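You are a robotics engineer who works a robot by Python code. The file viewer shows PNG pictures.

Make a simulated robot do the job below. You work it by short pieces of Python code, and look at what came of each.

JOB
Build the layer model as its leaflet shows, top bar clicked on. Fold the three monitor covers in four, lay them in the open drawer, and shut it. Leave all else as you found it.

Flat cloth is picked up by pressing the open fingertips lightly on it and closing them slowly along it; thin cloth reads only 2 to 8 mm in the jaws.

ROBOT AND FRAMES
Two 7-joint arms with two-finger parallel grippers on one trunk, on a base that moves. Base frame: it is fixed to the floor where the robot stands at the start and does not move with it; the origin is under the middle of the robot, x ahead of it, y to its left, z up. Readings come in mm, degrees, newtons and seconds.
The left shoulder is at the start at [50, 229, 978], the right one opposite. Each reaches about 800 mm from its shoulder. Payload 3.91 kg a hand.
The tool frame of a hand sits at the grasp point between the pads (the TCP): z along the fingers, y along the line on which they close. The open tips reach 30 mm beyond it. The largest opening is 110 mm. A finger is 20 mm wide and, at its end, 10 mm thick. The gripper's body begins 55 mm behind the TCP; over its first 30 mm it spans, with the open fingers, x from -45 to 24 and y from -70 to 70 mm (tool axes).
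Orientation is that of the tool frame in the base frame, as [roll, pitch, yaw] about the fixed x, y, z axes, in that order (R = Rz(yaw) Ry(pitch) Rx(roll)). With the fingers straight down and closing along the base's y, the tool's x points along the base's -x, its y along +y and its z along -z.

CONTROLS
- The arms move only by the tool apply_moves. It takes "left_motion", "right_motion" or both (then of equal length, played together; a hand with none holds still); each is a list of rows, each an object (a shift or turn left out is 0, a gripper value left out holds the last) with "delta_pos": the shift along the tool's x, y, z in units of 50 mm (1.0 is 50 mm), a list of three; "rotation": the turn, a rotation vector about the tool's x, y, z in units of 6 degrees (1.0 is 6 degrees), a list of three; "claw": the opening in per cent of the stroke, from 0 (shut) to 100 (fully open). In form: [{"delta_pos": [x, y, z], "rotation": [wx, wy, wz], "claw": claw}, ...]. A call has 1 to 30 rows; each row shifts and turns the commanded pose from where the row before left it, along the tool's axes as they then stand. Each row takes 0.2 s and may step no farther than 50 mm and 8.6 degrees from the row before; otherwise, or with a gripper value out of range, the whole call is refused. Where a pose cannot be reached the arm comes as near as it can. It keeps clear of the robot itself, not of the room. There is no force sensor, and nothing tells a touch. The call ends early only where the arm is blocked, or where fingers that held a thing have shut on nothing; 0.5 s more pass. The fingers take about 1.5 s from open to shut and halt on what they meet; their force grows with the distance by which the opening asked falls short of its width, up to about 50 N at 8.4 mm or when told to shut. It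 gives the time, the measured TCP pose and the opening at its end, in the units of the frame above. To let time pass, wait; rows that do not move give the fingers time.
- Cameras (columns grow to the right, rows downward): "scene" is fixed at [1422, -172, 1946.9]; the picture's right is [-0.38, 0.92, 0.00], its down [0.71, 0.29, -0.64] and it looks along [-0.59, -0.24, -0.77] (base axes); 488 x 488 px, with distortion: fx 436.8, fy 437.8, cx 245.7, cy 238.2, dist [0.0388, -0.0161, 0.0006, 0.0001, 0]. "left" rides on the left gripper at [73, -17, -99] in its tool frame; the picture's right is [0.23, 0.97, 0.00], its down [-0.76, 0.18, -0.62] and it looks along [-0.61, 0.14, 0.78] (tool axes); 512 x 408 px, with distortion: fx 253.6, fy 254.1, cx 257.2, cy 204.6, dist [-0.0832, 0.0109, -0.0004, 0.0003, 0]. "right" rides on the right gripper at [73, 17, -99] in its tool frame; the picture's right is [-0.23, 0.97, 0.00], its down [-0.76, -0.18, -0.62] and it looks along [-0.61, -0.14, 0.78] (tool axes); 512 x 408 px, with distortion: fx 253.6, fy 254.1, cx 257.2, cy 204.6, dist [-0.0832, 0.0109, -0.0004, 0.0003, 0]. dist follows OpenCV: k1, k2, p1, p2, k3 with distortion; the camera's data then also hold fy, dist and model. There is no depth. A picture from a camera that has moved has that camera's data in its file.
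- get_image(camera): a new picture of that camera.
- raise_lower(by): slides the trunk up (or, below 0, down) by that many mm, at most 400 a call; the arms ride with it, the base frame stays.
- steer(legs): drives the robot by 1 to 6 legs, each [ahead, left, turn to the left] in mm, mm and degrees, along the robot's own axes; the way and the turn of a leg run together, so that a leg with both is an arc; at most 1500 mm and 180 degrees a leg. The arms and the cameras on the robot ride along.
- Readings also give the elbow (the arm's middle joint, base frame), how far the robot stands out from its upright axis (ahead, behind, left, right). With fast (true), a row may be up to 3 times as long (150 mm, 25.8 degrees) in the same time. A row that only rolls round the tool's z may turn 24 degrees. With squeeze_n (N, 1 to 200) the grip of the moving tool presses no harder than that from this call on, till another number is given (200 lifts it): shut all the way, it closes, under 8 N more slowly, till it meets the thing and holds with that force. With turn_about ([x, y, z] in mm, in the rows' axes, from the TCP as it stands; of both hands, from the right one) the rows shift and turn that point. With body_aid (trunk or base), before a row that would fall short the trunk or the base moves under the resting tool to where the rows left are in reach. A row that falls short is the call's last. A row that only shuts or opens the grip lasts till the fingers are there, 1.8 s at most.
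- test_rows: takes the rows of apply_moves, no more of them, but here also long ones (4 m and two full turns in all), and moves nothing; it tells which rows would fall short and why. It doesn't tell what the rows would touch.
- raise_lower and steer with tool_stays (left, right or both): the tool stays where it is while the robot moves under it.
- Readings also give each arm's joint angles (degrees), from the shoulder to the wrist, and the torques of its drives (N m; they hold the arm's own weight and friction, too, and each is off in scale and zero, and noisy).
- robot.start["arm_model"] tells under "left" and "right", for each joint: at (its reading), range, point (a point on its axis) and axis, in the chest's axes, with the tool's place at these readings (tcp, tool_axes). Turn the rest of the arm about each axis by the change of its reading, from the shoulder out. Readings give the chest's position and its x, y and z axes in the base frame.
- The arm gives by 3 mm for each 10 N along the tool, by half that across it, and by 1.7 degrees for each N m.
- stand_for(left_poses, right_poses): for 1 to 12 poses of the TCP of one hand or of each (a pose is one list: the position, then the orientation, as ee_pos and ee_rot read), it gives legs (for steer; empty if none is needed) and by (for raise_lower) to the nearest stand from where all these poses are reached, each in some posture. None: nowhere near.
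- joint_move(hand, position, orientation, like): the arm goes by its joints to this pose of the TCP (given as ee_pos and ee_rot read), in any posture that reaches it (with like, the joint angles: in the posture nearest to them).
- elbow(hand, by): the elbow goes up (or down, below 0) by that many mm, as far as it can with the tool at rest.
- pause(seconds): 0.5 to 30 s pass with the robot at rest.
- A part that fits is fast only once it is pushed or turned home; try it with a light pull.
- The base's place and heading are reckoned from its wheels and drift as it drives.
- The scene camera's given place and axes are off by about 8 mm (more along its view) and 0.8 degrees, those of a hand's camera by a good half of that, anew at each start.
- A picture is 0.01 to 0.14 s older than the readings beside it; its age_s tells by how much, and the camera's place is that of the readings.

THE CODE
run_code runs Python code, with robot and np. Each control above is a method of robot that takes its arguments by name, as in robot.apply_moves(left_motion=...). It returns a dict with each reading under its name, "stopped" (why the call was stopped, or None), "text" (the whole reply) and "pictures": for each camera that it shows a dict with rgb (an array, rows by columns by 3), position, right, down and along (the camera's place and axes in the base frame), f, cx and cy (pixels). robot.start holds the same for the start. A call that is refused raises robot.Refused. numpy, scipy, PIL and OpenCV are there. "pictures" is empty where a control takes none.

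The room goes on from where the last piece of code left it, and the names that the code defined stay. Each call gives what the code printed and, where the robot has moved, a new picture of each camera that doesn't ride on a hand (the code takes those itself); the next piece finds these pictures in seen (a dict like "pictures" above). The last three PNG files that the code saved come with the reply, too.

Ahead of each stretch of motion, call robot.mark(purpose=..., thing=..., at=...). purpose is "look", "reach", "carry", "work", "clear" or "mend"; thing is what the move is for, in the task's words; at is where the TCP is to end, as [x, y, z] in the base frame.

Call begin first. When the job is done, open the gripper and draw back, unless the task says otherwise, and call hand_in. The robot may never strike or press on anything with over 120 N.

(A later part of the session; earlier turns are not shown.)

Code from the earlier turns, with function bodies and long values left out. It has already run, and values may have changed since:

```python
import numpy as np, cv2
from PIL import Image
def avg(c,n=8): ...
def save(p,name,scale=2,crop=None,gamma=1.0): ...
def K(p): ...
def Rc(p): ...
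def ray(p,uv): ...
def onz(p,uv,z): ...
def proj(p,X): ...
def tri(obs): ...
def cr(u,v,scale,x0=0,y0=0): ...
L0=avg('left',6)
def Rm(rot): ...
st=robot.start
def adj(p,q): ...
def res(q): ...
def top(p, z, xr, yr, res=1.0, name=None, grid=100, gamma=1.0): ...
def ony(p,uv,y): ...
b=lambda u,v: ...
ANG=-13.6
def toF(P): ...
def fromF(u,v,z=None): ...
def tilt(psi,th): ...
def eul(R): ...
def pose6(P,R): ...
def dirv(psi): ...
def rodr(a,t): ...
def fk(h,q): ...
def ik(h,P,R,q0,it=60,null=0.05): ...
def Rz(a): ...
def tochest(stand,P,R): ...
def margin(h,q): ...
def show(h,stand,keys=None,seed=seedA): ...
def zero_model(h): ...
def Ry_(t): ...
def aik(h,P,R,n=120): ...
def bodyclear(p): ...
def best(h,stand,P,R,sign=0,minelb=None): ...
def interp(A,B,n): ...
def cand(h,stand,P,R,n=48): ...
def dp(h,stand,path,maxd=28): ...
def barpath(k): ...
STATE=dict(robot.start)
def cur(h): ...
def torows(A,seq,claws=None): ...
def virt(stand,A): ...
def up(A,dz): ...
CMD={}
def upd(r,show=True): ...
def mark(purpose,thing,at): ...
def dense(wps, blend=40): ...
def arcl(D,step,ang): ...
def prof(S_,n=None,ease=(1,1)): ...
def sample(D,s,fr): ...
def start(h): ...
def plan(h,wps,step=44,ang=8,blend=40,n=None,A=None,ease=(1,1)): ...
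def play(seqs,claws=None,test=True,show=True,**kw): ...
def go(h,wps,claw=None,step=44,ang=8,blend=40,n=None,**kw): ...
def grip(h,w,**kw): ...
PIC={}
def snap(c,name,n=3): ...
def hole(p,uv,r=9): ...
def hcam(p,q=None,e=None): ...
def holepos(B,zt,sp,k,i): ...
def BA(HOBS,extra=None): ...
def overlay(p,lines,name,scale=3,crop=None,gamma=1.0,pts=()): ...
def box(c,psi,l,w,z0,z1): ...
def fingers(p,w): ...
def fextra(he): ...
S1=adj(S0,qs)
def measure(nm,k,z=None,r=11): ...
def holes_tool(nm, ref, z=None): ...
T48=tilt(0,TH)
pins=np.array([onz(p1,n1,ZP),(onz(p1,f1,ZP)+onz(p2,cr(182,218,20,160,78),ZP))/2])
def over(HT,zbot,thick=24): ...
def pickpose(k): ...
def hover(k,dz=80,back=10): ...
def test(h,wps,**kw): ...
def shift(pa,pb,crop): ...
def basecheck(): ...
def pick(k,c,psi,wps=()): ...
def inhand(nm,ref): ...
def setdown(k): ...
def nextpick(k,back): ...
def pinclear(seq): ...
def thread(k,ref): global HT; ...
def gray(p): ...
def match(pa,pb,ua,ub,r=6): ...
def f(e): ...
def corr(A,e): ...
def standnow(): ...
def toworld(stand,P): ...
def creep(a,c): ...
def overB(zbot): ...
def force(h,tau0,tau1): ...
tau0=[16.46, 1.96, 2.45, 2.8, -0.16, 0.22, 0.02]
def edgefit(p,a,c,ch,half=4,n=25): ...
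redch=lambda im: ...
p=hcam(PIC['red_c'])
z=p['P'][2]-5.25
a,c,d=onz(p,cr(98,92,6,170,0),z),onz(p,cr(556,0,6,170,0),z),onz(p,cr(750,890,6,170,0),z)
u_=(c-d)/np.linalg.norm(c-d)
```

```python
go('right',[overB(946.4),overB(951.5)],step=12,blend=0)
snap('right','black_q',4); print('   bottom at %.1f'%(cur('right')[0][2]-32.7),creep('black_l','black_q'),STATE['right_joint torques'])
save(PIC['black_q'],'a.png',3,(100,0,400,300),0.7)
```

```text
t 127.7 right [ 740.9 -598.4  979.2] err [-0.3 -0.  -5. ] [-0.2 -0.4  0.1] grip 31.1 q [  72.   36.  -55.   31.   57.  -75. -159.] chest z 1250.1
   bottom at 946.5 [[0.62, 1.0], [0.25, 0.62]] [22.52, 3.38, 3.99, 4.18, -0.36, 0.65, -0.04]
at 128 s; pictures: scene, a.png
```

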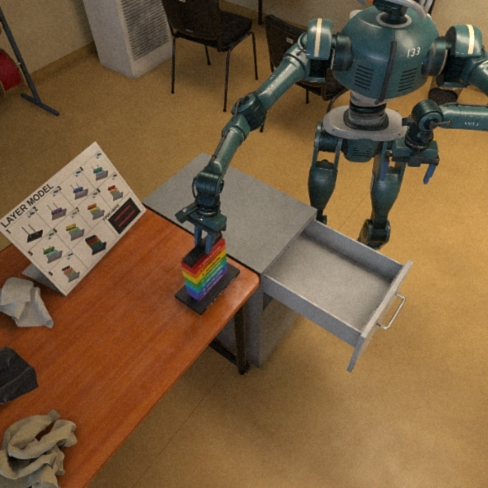

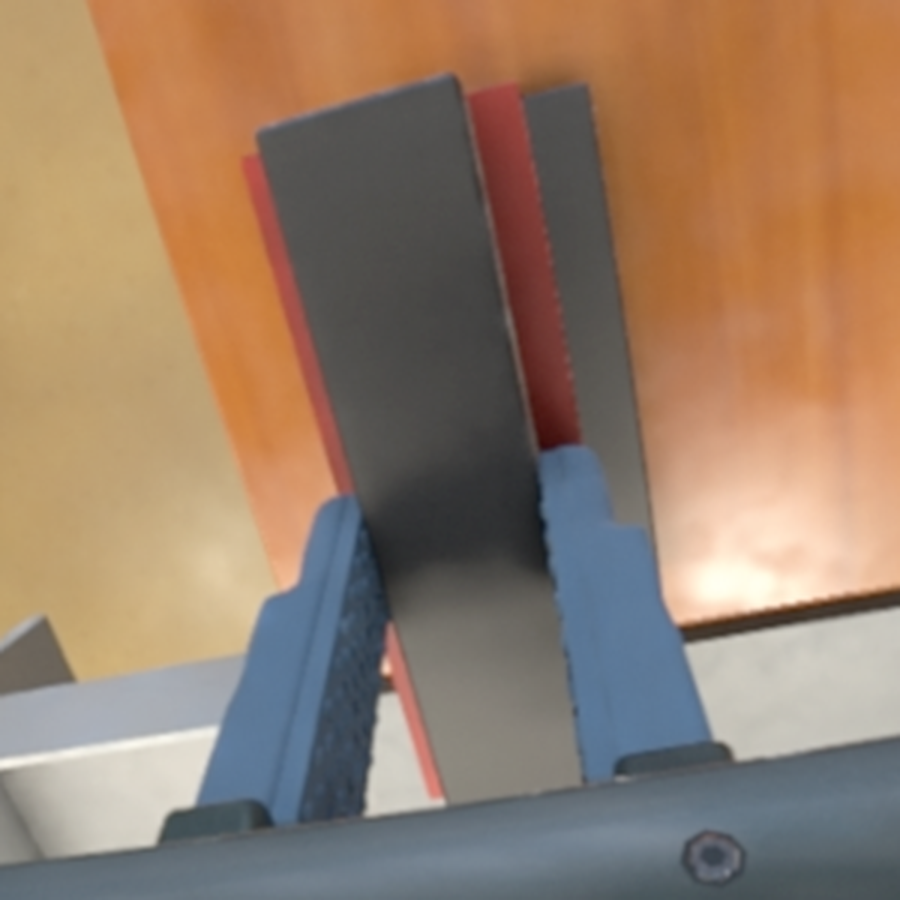

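```python
A=overB(946.6); mark('clear','top bar',A[0]+[0,0,70])
play({'right':[A,A,A]},{'right':[None,55,55]})
snap('right','black_r',4); save(PIC['black_r'],'c.png',3,(100,0,400,300),0.7)
ims=[top(hcam(PIC[n]),0,(-200,3000),(-1400,1800),3.2,None,200,0.7) for n in ('orange_o','pin1','black_v','black_o')]
Image.fromarray(ims[0]).save('a.png'); Image.fromarray(ims[2]).save('b.png')
```

```text
t 128.8 right [ 740.8 -597.9  980. ] err [-0.4  0.5  0.7] [-0.   0.   0.1] grip 55.1 q [  72.   35.  -55.   29.   57.  -75. -160.] chest z 1250.4
at 129 s; pictures: scene, c.png, a.png, b.png
```

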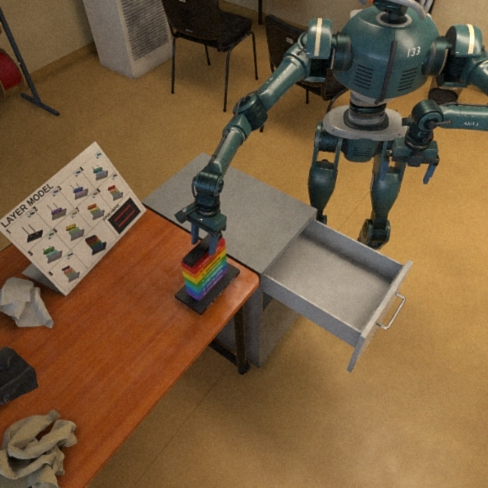

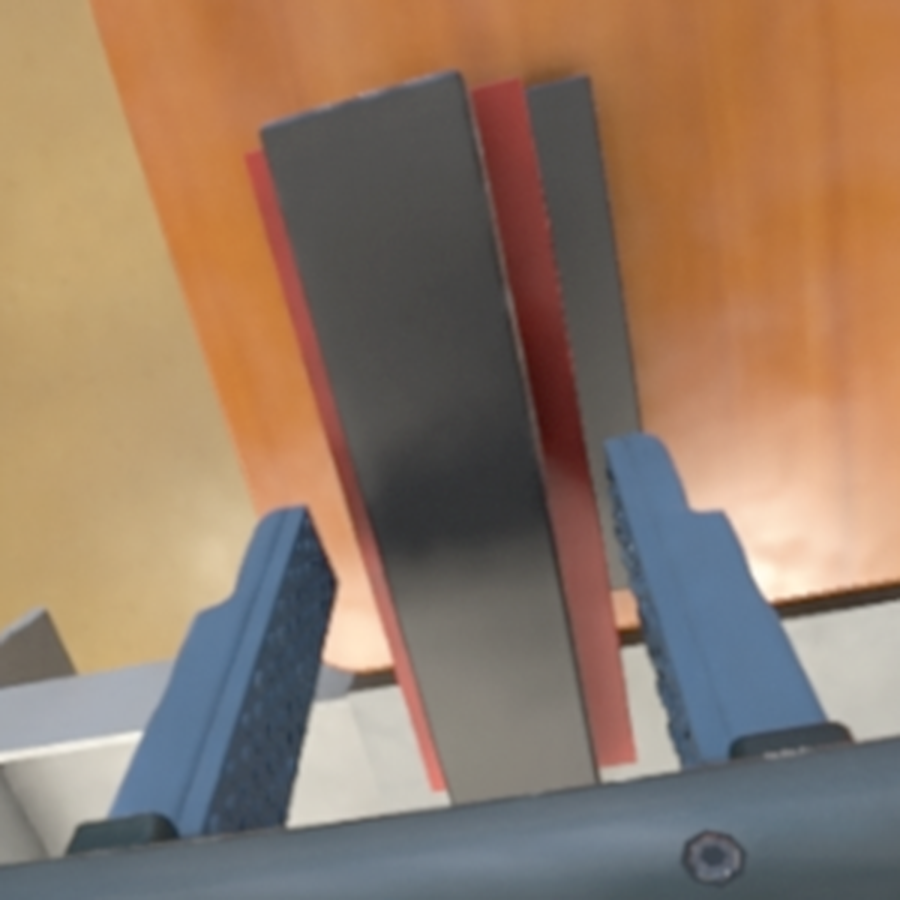

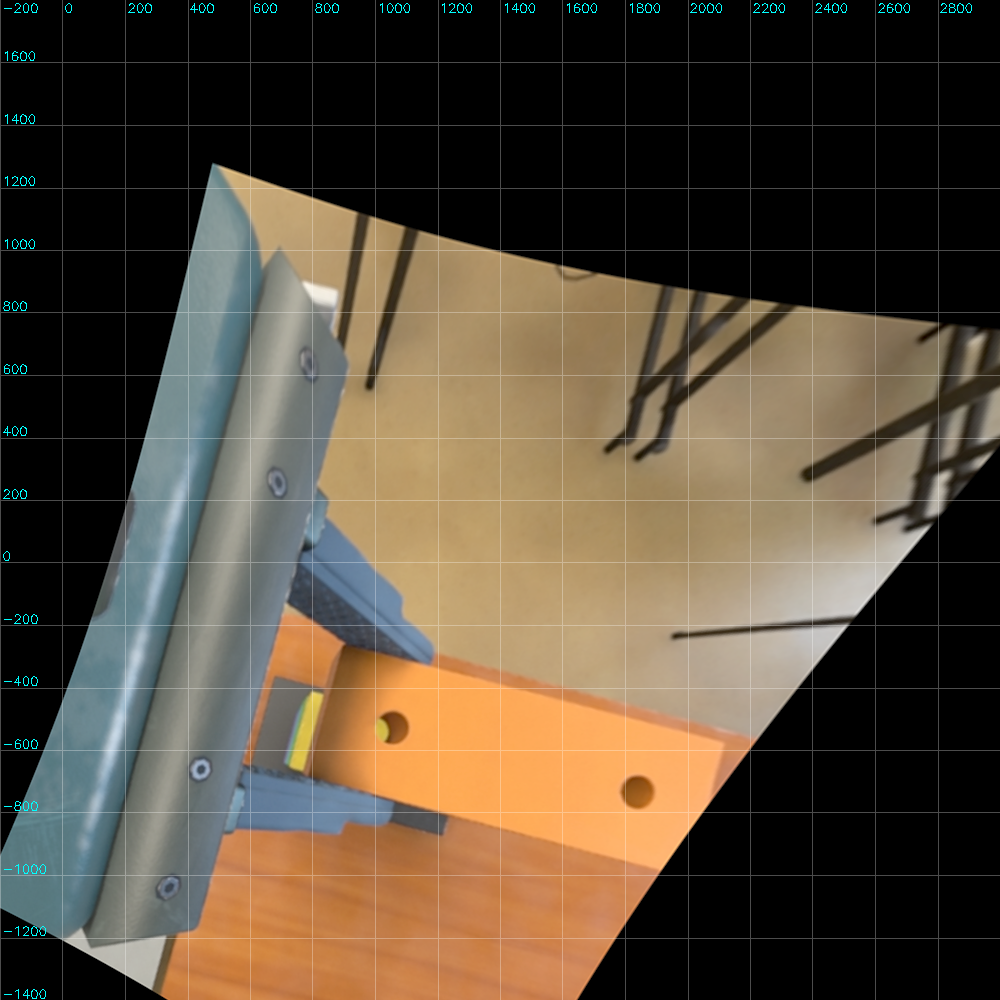

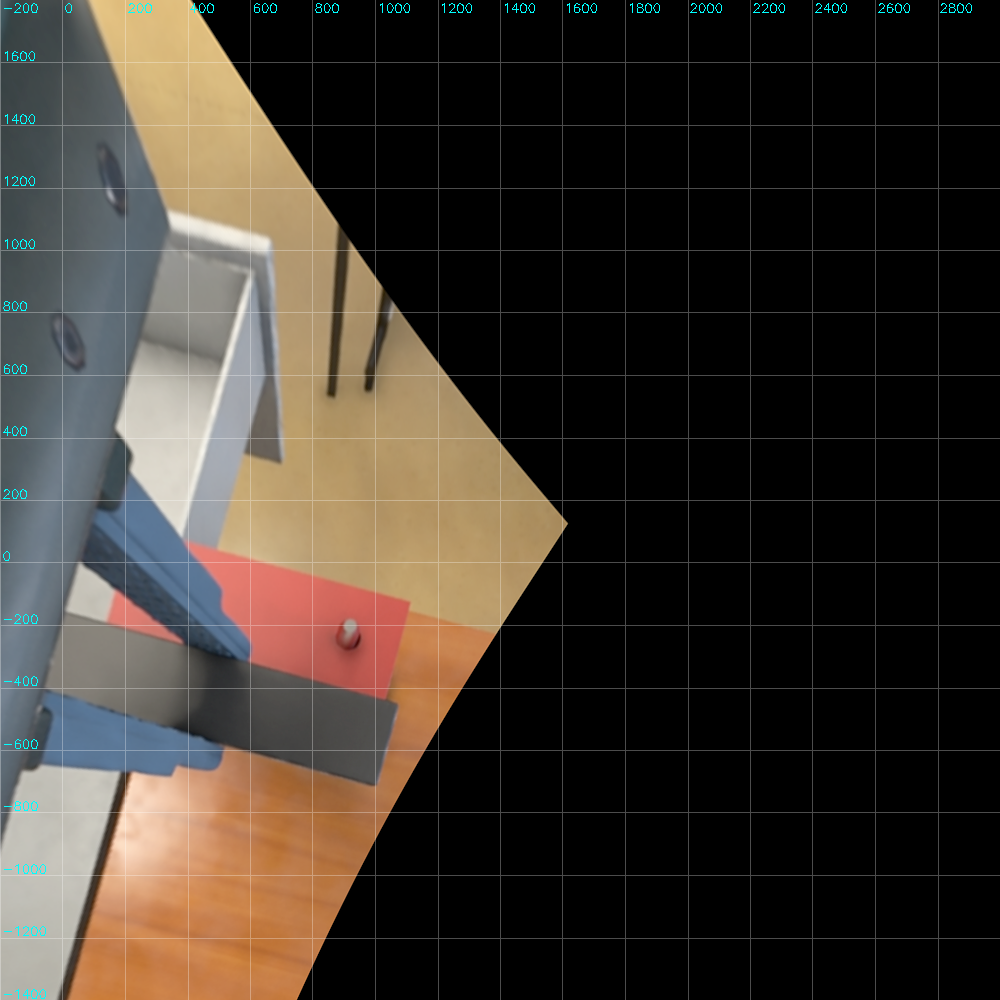

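```python
p=snap('left','l1',5)
Image.fromarray(p['rgb'][::-1,::-1]).resize((1229,979),Image.LANCZOS).save('a.png')
save(L0,'b.png',5,(350,180,512,408),0.7)
save(PIC['pin1'],'c.png',5,(0,0,200,300),0.7)
```

```text
at 129 s; pictures: a.png, b.png, c.png
```

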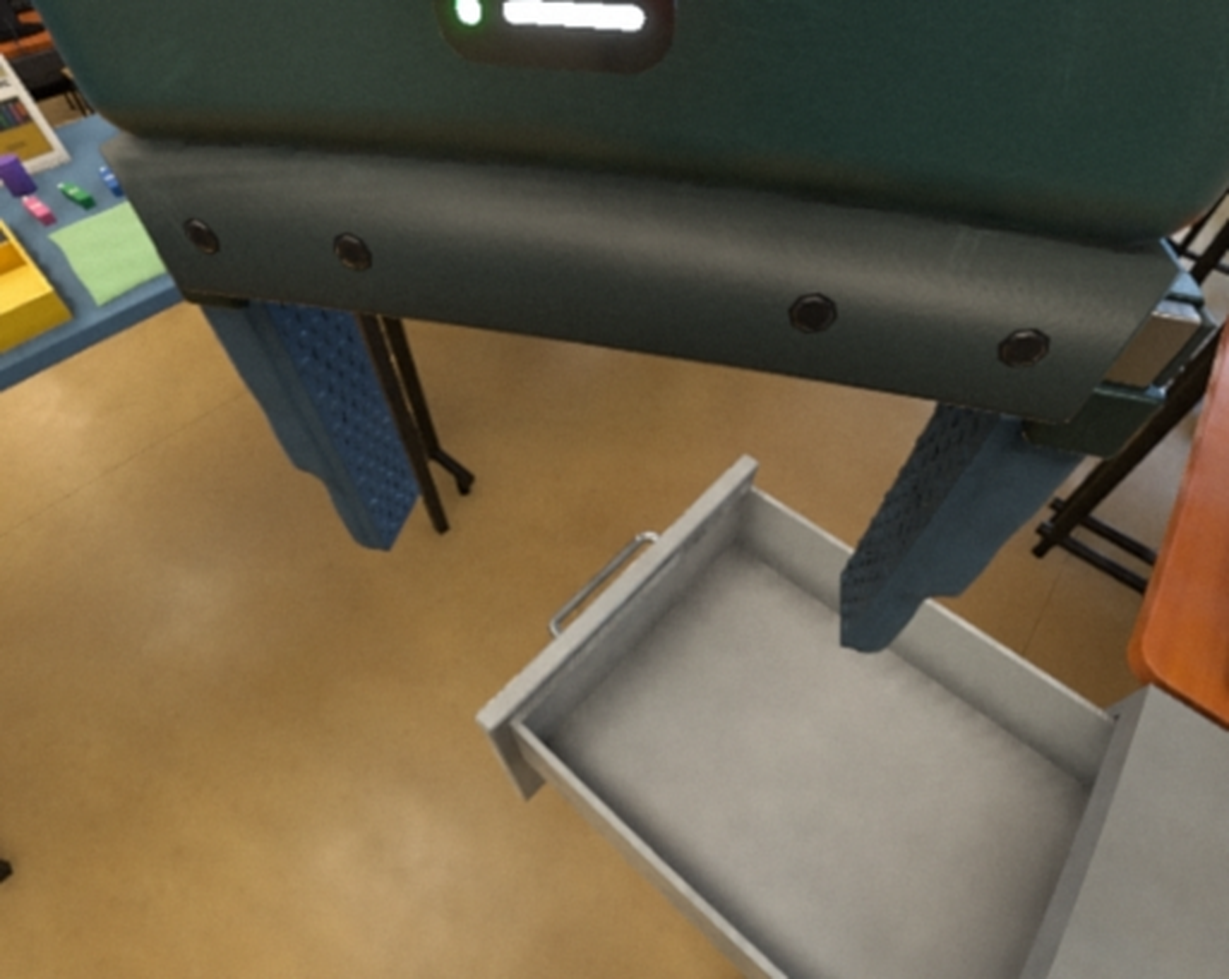

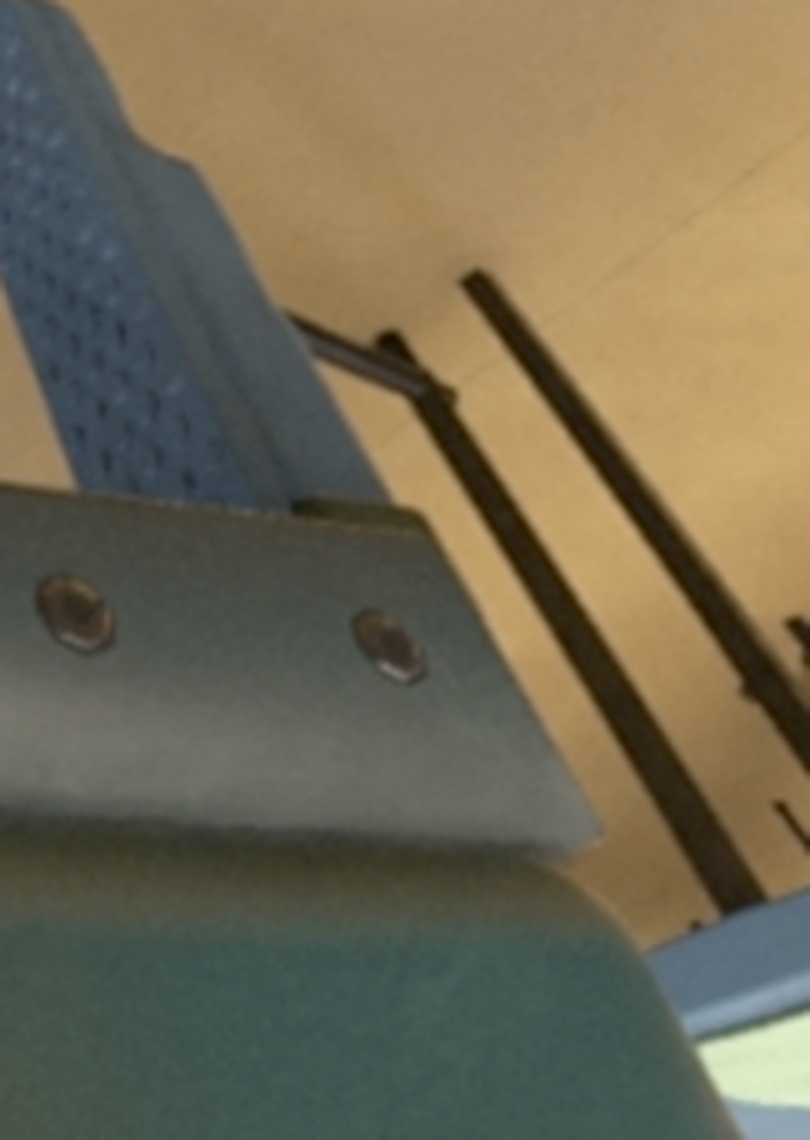

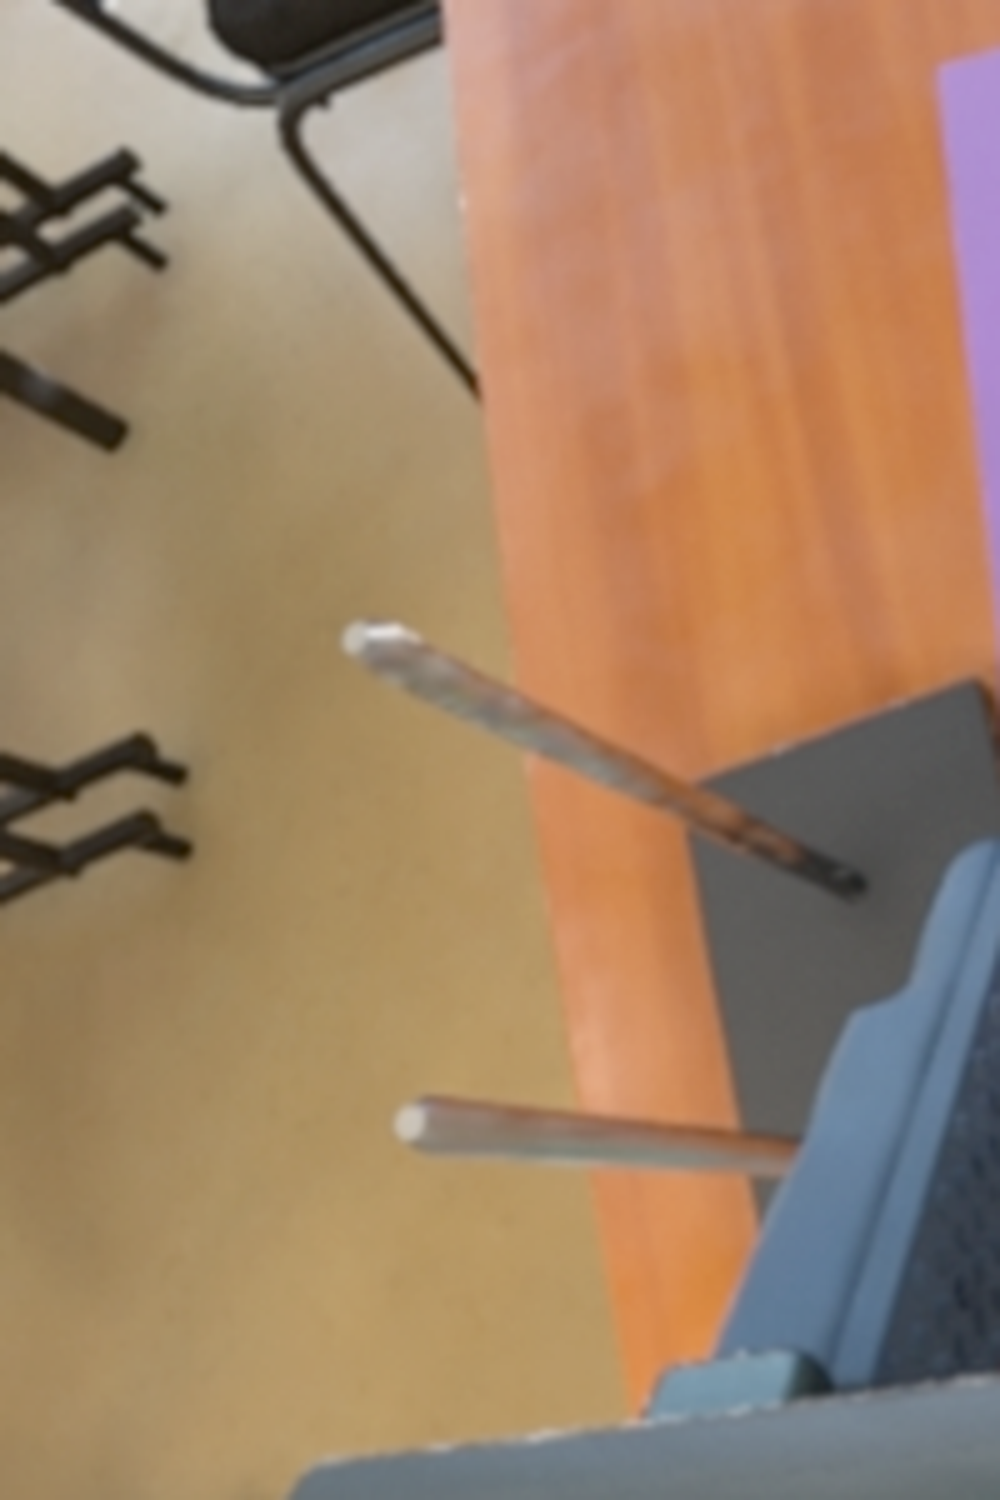

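```python
p=hcam(PIC['l1']); L0['P'],L0['R']=np.array(st['left_ee_pos']),Rm(st['left_ee_rot']); L0['cam']='left'; l0=hcam(L0)
fl=lambda u,v,s=2.4:(511-cr(u,v,s)[0],407-cr(u,v,s)[1])
for n,q,z in [('leg1',(443,532),0),('leg2',(467,492),0),('leg3',(5,875),0),('ourleg',(1038,553),0),('edge a',(0,365),755),('edge b',(175,278),755),('edge a low',(0,390),725),('edge b low',(183,297),725),('front L',(480,718),749),('front R',(752,458),749),('handle',(552,628),680),('handle2',(645,535),680),('cab corner',(1152,686),762)]:
    X=onz(p,fl(*q),z); print(n,X,toF(X))
print('green corner',tri([(p,fl(100,303)),(l0,cr(700,1047,5,350,180))]))
print('leg1',onz(l0,cr(472,275,5,350,180),0),'leg2',onz(l0,cr(385,335,5,350,180),0))
print('handle',tri([(p,fl(552,628)),(S1,cr(577,747,5,290,150))]),tri([(p,fl(645,535)),(S1,cr(482,890,5,290,150))]))
for q in [(1960,-235),(1750,360),(1840,340),(2380,280)]: print(q,toF(q))
```

```text
leg1 [855.  587.5   0. ] [ -38.8 1058.1]
leg2 [981.1 607.7   0. ] [  78.9 1107.3]
leg3 [-135.5  855.5    0. ] [-1064.7  1085.6]
ourleg [1452.2 -710.5    0. ] [846.8 -63.1]
edge a [453.4 777.8 755. ] [-473.9 1148.5]
edge b [680.4 721.8 755. ] [-240.2 1147.5]
edge a low [434.9 786.7 725. ] [-494.  1152.8]
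edge b low [677.4 724.4 725. ] [-243.7 1149.4]
front L [398.1   3.  749. ] [-345.6  382.4]
front R [729.2 -89.2 749. ] [ -2.  370.7]
handle [510.1  14.6 680. ] [-239.3  420.1]
handle2 [642.5 -17.1 680. ] [-103.2  420.4]
cab corner [ 642.2 -447.2  762. ] [-2.4  2.3]
green corner (array([488.9, 310.5, 920.6]), [array([-34.5, -15.9]), array([116.3,  70. ])])
leg1 [1031.4 1266.3    0. ] leg2 [1136.8 1228.3    0. ]
handle (array([509.3,  10.8, 682.6]), [array([-1.2, -0.5]), array([0.9, 0. ])]) (array([639.3, -24.7, 685.1]), [array([-2.3, -1. ]), array([2. , 0.3])])
(1960, -235) [1228.5  518.4]
(1750, 360) [ 884.5 1047.4]
(1840, 340) [ 976.7 1049.1]
(2380, 280) [1515.7 1117.7]
at 129 s; pictures: none, as the robot has not moved
```

```python
DOWN=np.diag([1.,-1,-1])
def ori(psx,tdir=0,th=0):
    # fingers down, tool x at azimuth psx; then fingertips swung by th toward azimuth tdir
    return rodr(dirv(tdir-90),np.radians(th))@Rz(psx)@DOWN
def chest(P,R):
    sn=standnow(); return (toworld(sn,np.array(P,float)),Rz(sn[2])@R)
def go2(wl,wr,cl=None,cr_=None,step=44,ang=8,blend=40,n=None,**kw):
    Ds={h:dense([start(h)]+list(w),blend) for h,w in (('left',wl),('right',wr))}
    ss={h:arcl(D,step,ang) for h,D in Ds.items()}; fr=prof(max(s[-1] for s in ss.values()),n)
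    return play({h:sample(Ds[h],ss[h],fr) for h in Ds},{'left':cl,'right':cr_},**kw)
print(np.round(ori(-15,-15,48)-tilt(-15,48),3).max())
TR=chest([380,-230,-100],ori(-90)); TL=chest([380,230,-100],ori(90))
mark('clear','top bar',TR[0])
A=start('right')
go2([TL],[(A[0]+[-12,3,75],A[1]),TR],cl=60,cr_=60,blend=35)
def legto(frm,to):
    # constant-twist leg from stand frm to stand to (x,y,heading)
    d=Rz(frm[2]).T@np.array([to[0]-frm[0],to[1]-frm[1],0]); a=(to[2]-frm[2]+180)%360-180; t=np.radians(a)
    if abs(t)>1e-4:
        V=np.array([[np.sin(t),-(1-np.cos(t))],[1-np.cos(t),np.sin(t)]])/t; d=np.linalg.solve(V,d[:2])
    return [float(d[0]),float(d[1]),float(a)]
def Fstand(u,v,hd): p=fromF(u,v); return (p[0],p[1],ANG+hd)
def drive(stands,**kw):
    s=standnow()[:3]; legs=[]
    for t in stands: legs.append(legto(s,t)); s=t
    print('legs',np.round(legs).tolist()); r=robot.steer(legs=legs,**kw); upd(r,False); CMD.clear(); sn=standnow()
    print('t',r['time'],r['stopped'],'F',toF(sn),'hd %.1f'%(sn[2]-ANG),r['robot x, y, heading'],r['stands out']); return r
```

```text
0.0
t 132.1 left [ 314.7   32.8 1150.1] err [-0.1  0.5 -0.3] [-0.   0.1 -0.2] grip 59.6 q [  90.   57.  -72.  119.   99. -106.  -27.] chest z 1250.1
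t 132.1 right [ 427.8 -413.1 1151. ] err [-1.1  0.2  0.6] [-0.1 -0.  -0.3] grip 60.3 q [  91.   57.  -73.  120.  100. -105.  -26.] chest z 1250.1
at 132 s; pictures: scene
```

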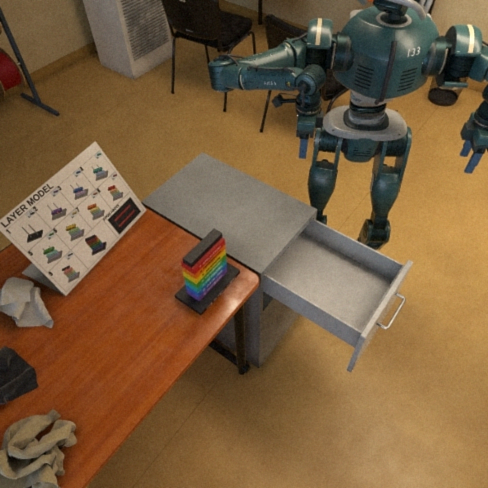

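```python
s_=snap('scene','model',12); save(s_,'c.png',12,(170,220,250,315),0.7)
mark('reach','monitor covers',fromF(600,-200,1000))
drive([Fstand(-735,330,14),Fstand(-690,715,0)])
def toF3(P): return np.array([*toF(P),P[2]])
def Fcam(p):
    q=dict(p); Q=Rz(ANG).T; q['position']=toF3(p['position'])
    for k in ('right','down','along'): q[k]=Q@np.array(p[k])
    return q
pr=snap('right','a_r',3); pl=snap('left','a_l',3)
save(pr,'a.png',2); save(pl,'b.png',2)
```

```text
legs [[46.0, 326.0, -14.0], [92.0, 378.0, -14.0]]
t 139.0 None F [-686.5  711. ] hd 0.7 [142.5, 400.8, -13.3] [440.0, 300.0, 540.0, 540.0]
at 139 s; pictures: scene, c.png, a.png, b.png
```

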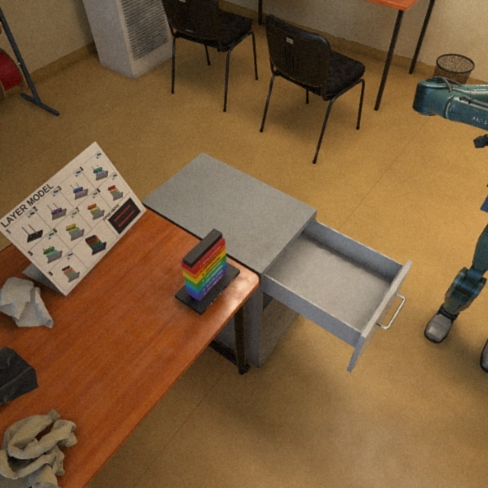

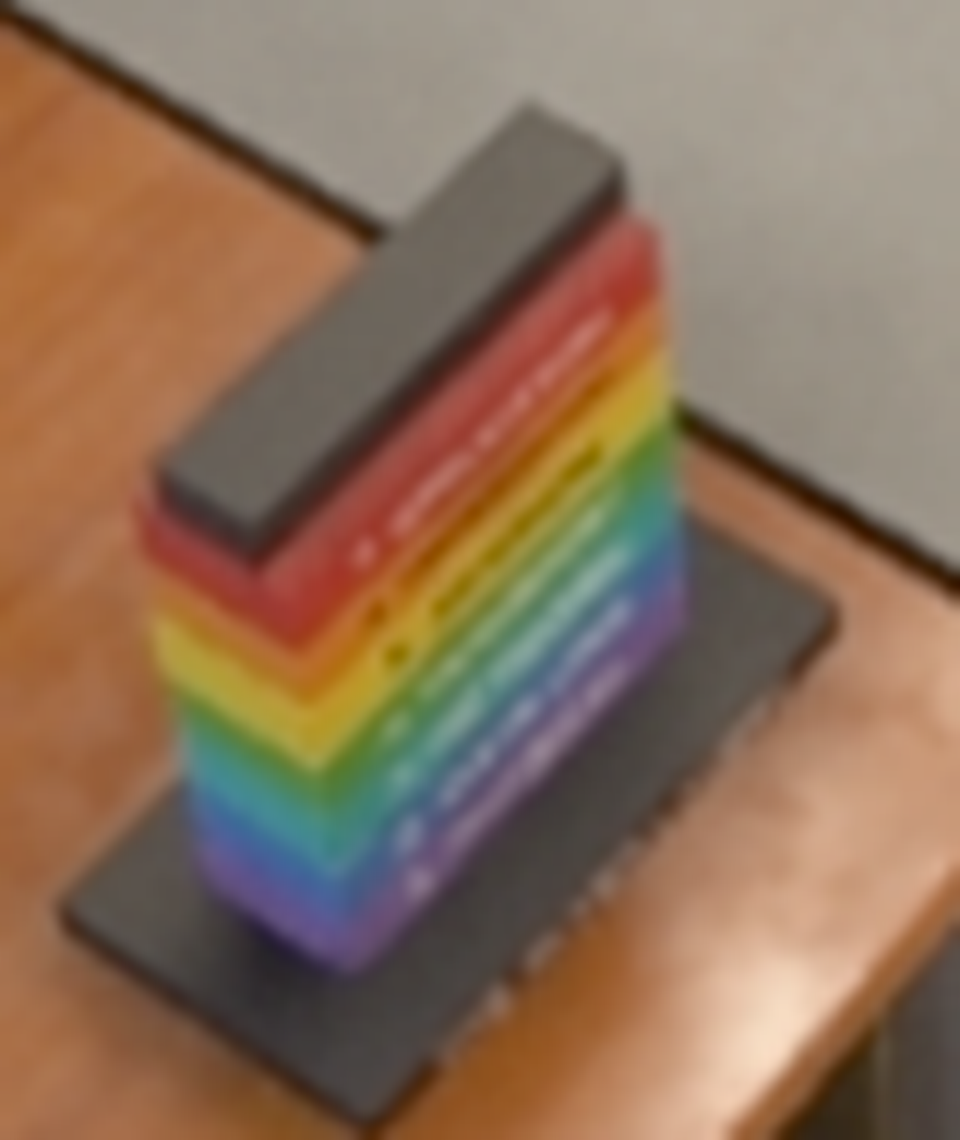

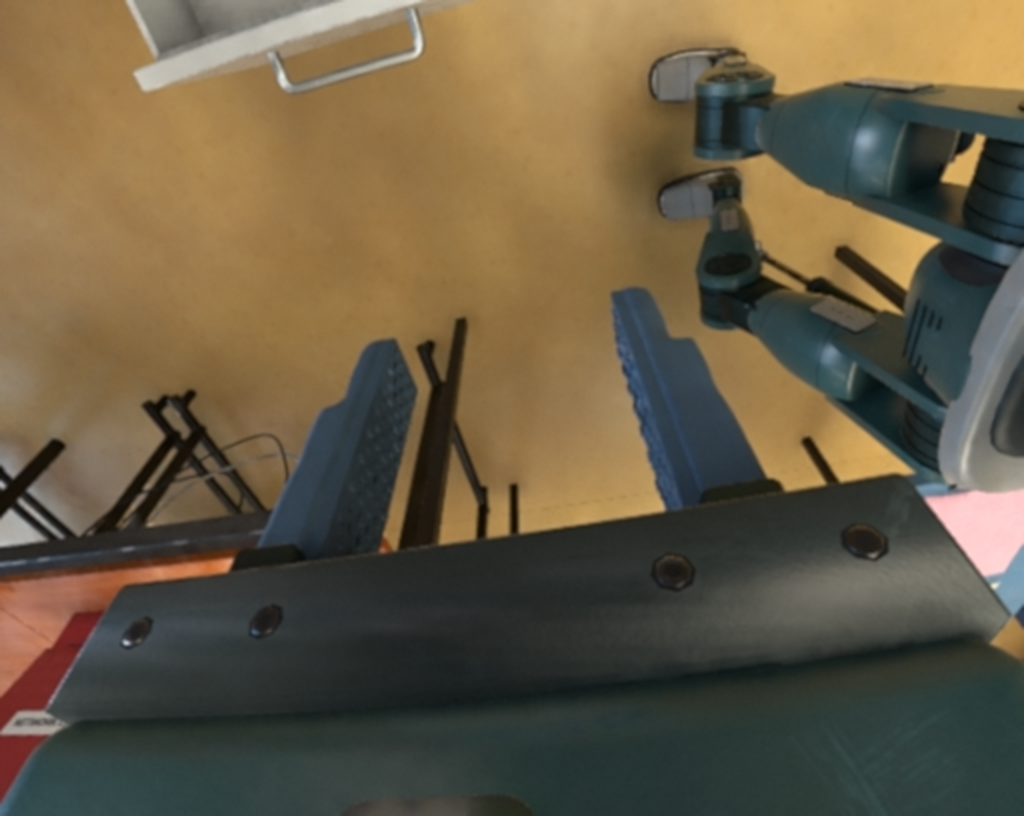

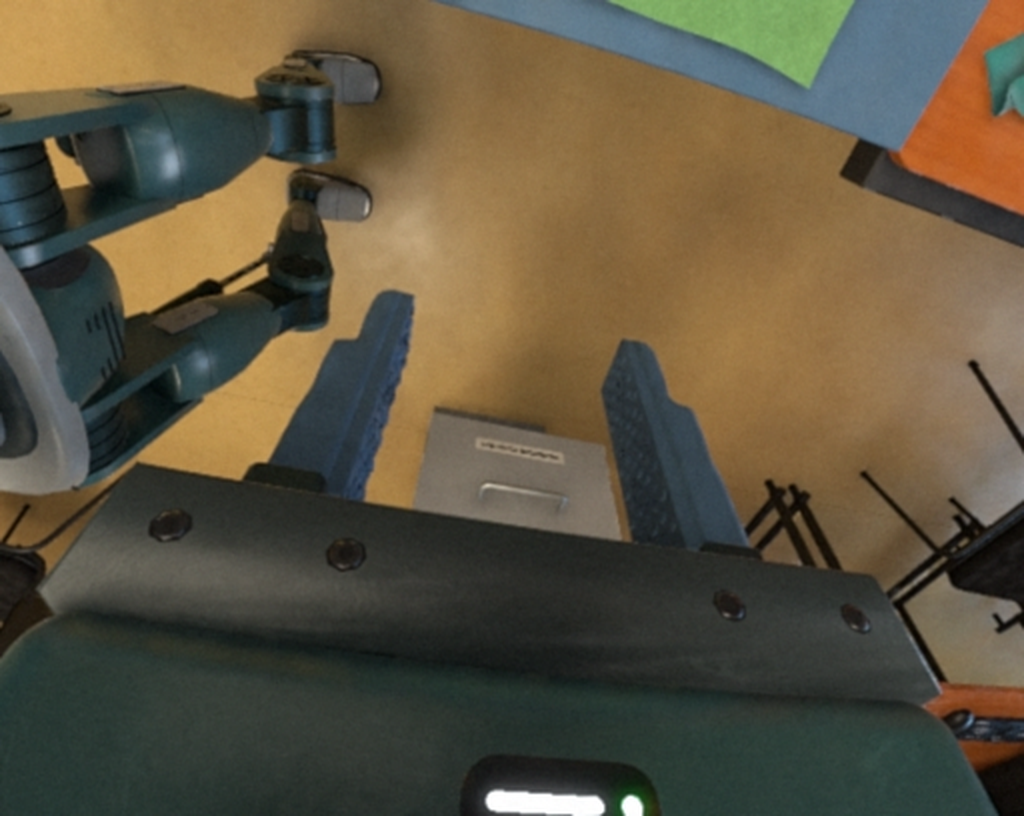

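```python
cr_r=Fcam(hcam(PIC['a_r'])); cl_=Fcam(hcam(PIC['a_l']))
print('handle',onz(cr_r,cr(290,92,2),683),onz(cr_r,cr(420,56,2),683),'front corner',onz(cr_r,cr(145,92,2),749))
print('leg',onz(cr_r,cr(461,320,2),0),onz(cr_r,cr(425,345,2),0),onz(cr_r,cr(147,404,2),0))
print('feet',[onz(cr_r,cr(*q,2),10) for q in [(650,75),(700,48),(660,205),(700,218)]])
for z in (720,760,800):
    print(z,'blue edge',onz(cl_,cr(440,2,2),z),onz(cl_,cr(900,150,2),z),'strip L',onz(cl_,cr(842,176,2),z),onz(cl_,cr(1020,245,2),z),'strip R',onz(cr_r,cr(5,578,2),z),onz(cr_r,cr(255,545,2),z))
print('green corner',tri([(cl_,cr(808,87,2)),(Fcam(hcam(PIC['l1'])),fl(100,303))]))
print('chair',onz(cl_,cr(972,362,2),0),onz(cl_,cr(864,472,2),0),'our leg',onz(cl_,cr(770,482,2),0))
save(PIC['a_l'],'a.png',10,(220,205,300,265))
```

```text
handle [-97.9 414.4 683. ] [-232.1  417.1  683. ] front corner [  3.1 378.4 749. ]
leg [ -33.3 1042.4    0. ] [  90.2 1096.4    0. ] [1053.3 1095.7    0. ]
feet [array([-585.8,  561.8,   10. ]), array([-692.4,  531.9,   10. ]), array([-588.5,  841.8,   10. ]), array([-683.8,  893.5,   10. ])]
720 blue edge [-392.6 1019.6  720. ] [  67.5 1020.7  720. ] strip L [ 23.6 981.4 720. ] [276.3 978.4 720. ] strip R [ 891.1 1022.7  720. ] [ 277.7 1017.5  720. ]
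760 blue edge [-387.7 1019.5  760. ] [  37.7 1020.6  760. ] strip L [ -2.9 984.3 760. ] [230.7 981.5 760. ] strip R [799.3 976.4 760. ] [232.3 971.6 760. ]
800 blue edge [-382.7 1019.5  800. ] [   7.9 1020.5  800. ] strip L [-29.4 987.1 800. ] [185.2 984.5 800. ] strip R [707.4 930.1 800. ] [186.8 925.8 800. ]
green corner (array([-254.5, 1016. ,  884.6]), [array([-89.5, -11.8]), array([-20.9,  33.1])])
chair [1252.   574.3    0. ] [1216.7   70.4    0. ] our leg [891.4 -56.    0. ]
at 139 s; pictures: a.png
```

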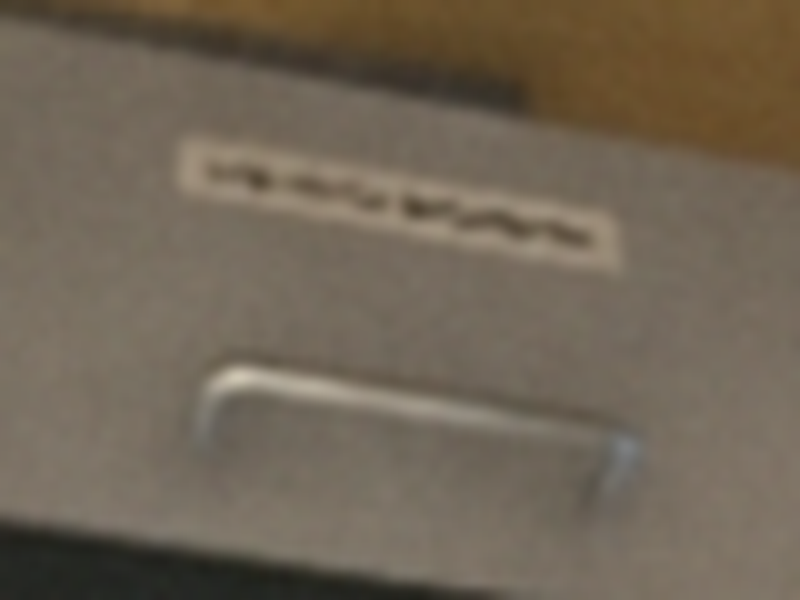

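```python
drive([Fstand(290,700,0),Fstand(490,500,-50),Fstand(540,330,-90)])
pr=snap('right','b_r',4); pl=snap('left','b_l',4)
save(pr,'a.png',2); save(pl,'b.png',2)
```

```text
legs [[976.0, -17.0, -1.0], [274.0, -100.0, -50.0], [180.0, -11.0, -40.0]]
t 148.5 None F [525.3 331.2] hd -88.0 [1231.4, -249.6, -101.7] [440.0, 300.0, 540.0, 540.0]
at 149 s; pictures: scene, a.png, b.png
```

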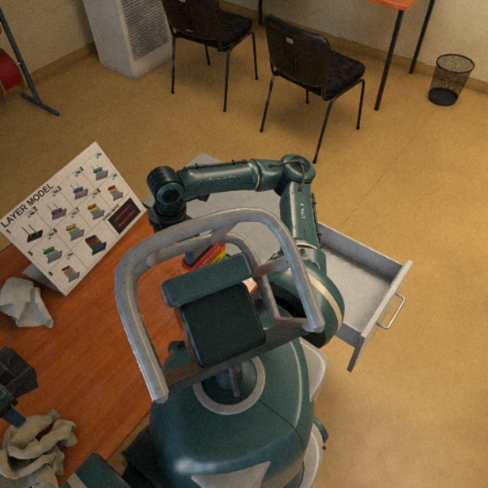

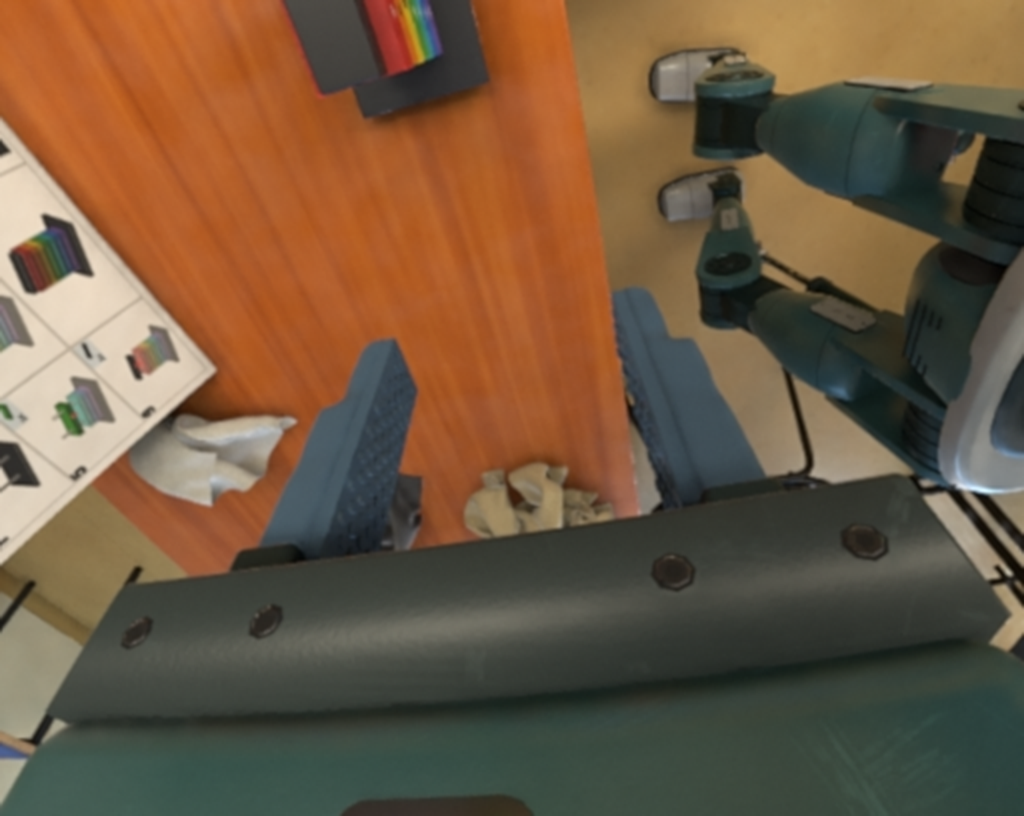

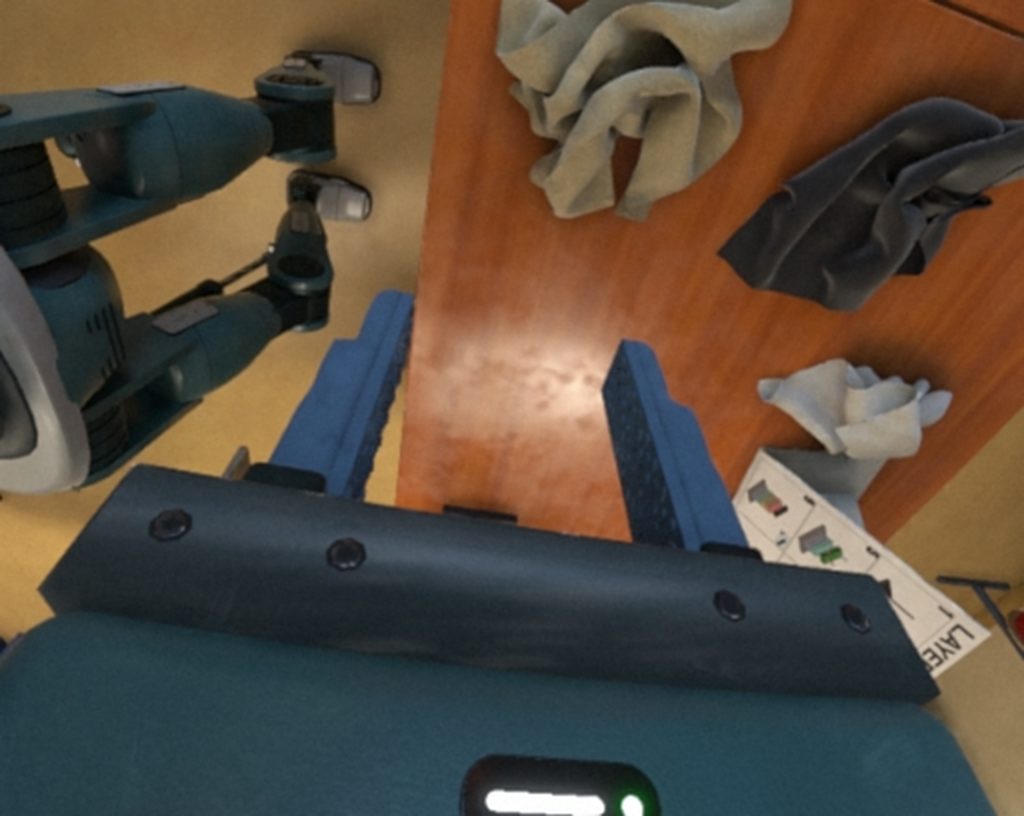

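```python
ZT=761.0
lf=onz(S1,cr(460,1130,7,0,135),ZT); print('leaflet corner F',toF(lf))
pc_=pins.mean(0); plate=[toF(pc_+a*100*dirv(-15.05)+b_*55*dirv(74.95)) for a,b_ in ((1,1),(1,-1))]; print('plate',plate)
print('table edge F',[toF(onz(S1,cr(*q,2.5),ZT)) for q in [(620,742),(420,983),(215,1210)]])
cr_r=Fcam(hcam(PIC['b_r'])); cl_=Fcam(hcam(PIC['b_l']))
print('R leaflet',onz(cr_r,cr(217,370,2),ZT),'plate',onz(cr_r,cr(489,81,2),777),onz(cr_r,cr(363,118,2),777),'edge',onz(cr_r,cr(565,3,2),ZT),onz(cr_r,cr(608,280,2),ZT),onz(cr_r,cr(638,510,2),ZT))
print('L leaflet',onz(cl_,cr(760,449,2),ZT),'plate',onz(cl_,cr(444,506,2),ZT),onz(cl_,cr(517,515,2),ZT),'edge',onz(cl_,cr(453,3,2),ZT),onz(cl_,cr(417,280,2),ZT),onz(cl_,cr(396,500,2),ZT))
print('tri leaflet',tri([(cr_r,cr(217,370,2)),(cl_,cr(760,449,2))]),'white tip',tri([(cr_r,cr(297,421,2)),(cl_,cr(758,382,2))]))
```

```text
leaflet corner F [ 428.5 -464.8]
plate [array([237.8, -68.9]), array([ 235. , -178.8])]
table edge F [array([96.8, 10.2]), array([469.9,   9.6]), array([743.3,  -4.3])]
R leaflet [ 485.2 -447.2  761. ] plate [268.5 -64.8 777. ] [ 272.8 -173.7  777. ] edge [228.2   4.2 761. ] [467.6  14.2 761. ] [837.1  27.5 761. ]
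L leaflet [ 484.7 -456.6  761. ] plate [264.2 -68.2 761. ] [ 272.7 -176.4  761. ] edge [842.1  29.4 761. ] [603.2  20.  761. ] [258.4   1.4 761. ]
tri leaflet (array([ 486.4, -451.7,  761.2]), [array([-1.4,  0.8]), array([-1.2, -0.7])]) white tip (array([ 580.6, -392.2,  758.2]), [array([-0.8,  0.5]), array([-0.9, -0.5])])
at 149 s; pictures: none, as the robot has not moved
```

```python
WA=ANG+2.4-90; e0=fromF(228,3); ed=dirv(WA+90)[:2]; sn=standnow(); WO=np.append(e0+ed*((np.array(sn[:2])-e0)@ed),0)
def W2(P): return WO+Rz(WA)@np.array(P,float)
def toW(P): return Rz(WA).T@(np.array(P,float)-WO)
def Wp(P,R): return (W2(P),Rz(WA)@R)
def curW(h): P,R=cur(h); return toW(P),Rz(WA).T@R
def startW(h): P,R=start(h); return toW(P),Rz(WA).T@R
def Wcam(p):
    if p['cam']!='scene': p=hcam(p)
    q=dict(p); Q=Rz(WA).T; q['position']=toW(p['position'])
    for k in ('right','down','along'): q[k]=Q@np.array(p[k])
    return q
def WC(n): return Wcam(PIC[n])
def topW(p,xr,yr,res=1.0,name=None,z=None,grid=50,gamma=0.8,pts=(),lines=()):
    # robot's view: up = +x (away), left = +y
    z=ZT if z is None else z
    xs=np.arange(xr[1],xr[0],-res); ys=np.arange(yr[1],yr[0],-res); Y,X=np.meshgrid(ys,xs)
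    P=np.stack([X.ravel(),Y.ravel(),np.full(X.size,z)],1)
    Xc=(P-p['position'])@Rc(p); x=Xc[:,0]/Xc[:,2]; y=Xc[:,1]/Xc[:,2]; k=p['dist']; r2=x*x+y*y; f=1+k[0]*r2+k[1]*r2*r2
    u=p['f']*(x*f+2*k[2]*x*y+k[3]*(r2+2*x*x))+p['cx']; v=p['fy']*(y*f+k[2]*(r2+2*y*y)+2*k[3]*x*y)+p['cy']; u[(Xc[:,2]<=1)|(r2>2.6)]=-10
    im=cv2.remap(p['rgb'],u.reshape(X.shape).astype(np.float32),v.reshape(X.shape).astype(np.float32),cv2.INTER_CUBIC)
    if gamma!=1: im=(255*(im/255.)**gamma).astype(np.uint8)
    px=lambda q:(int(round((yr[1]-q[1])/res)),int(round((xr[1]-q[0])/res)))
    if grid:
        ov=im.copy(); gxs=np.arange(np.ceil(xr[0]/grid)*grid,xr[1],grid); gys=np.arange(np.ceil(yr[0]/grid)*grid,yr[1],grid)
        for g in gxs: cv2.line(ov,px((g,yr[1])),px((g,yr[0])),(255,255,255),1)
        for g in gys: cv2.line(ov,px((xr[1],g)),px((xr[0],g)),(255,255,255),1)
        im=cv2.addWeighted(ov,0.22,im,0.78,0)
        for g in gxs: cv2.putText(im,str(int(g)),(2,px((g,0))[1]-2),0,0.42,(0,255,255),1)
        for g in gys: cv2.putText(im,str(int(g)),(px((0,g))[0]+2,12),0,0.42,(0,255,255),1)
    for q in pts: cv2.drawMarker(im,px(q),(255,0,255),cv2.MARKER_CROSS,12,1)
    for L in lines: cv2.polylines(im,[np.array([px(q) for q in L],np.int32)],False,(0,255,255),1,cv2.LINE_AA)
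    if name: Image.fromarray(im).save(name)
    return im
print('robot in W',toW([*sn[:2],sn[3]]),sn[2]-WA)
topW(WC('b_l'),(-50,850),(-450,550),0.9,'a.png',gamma=0.65); topW(WC('b_r'),(-50,850),(-450,550),0.9,'b.png');
save(PIC['b_l'],'c.png',4.2,(235,0,512,245),0.6)
```

```text
robot in W [-315.5    0.  1250.3] -0.44815894064551287
at 149 s; pictures: a.png, b.png, c.png
```

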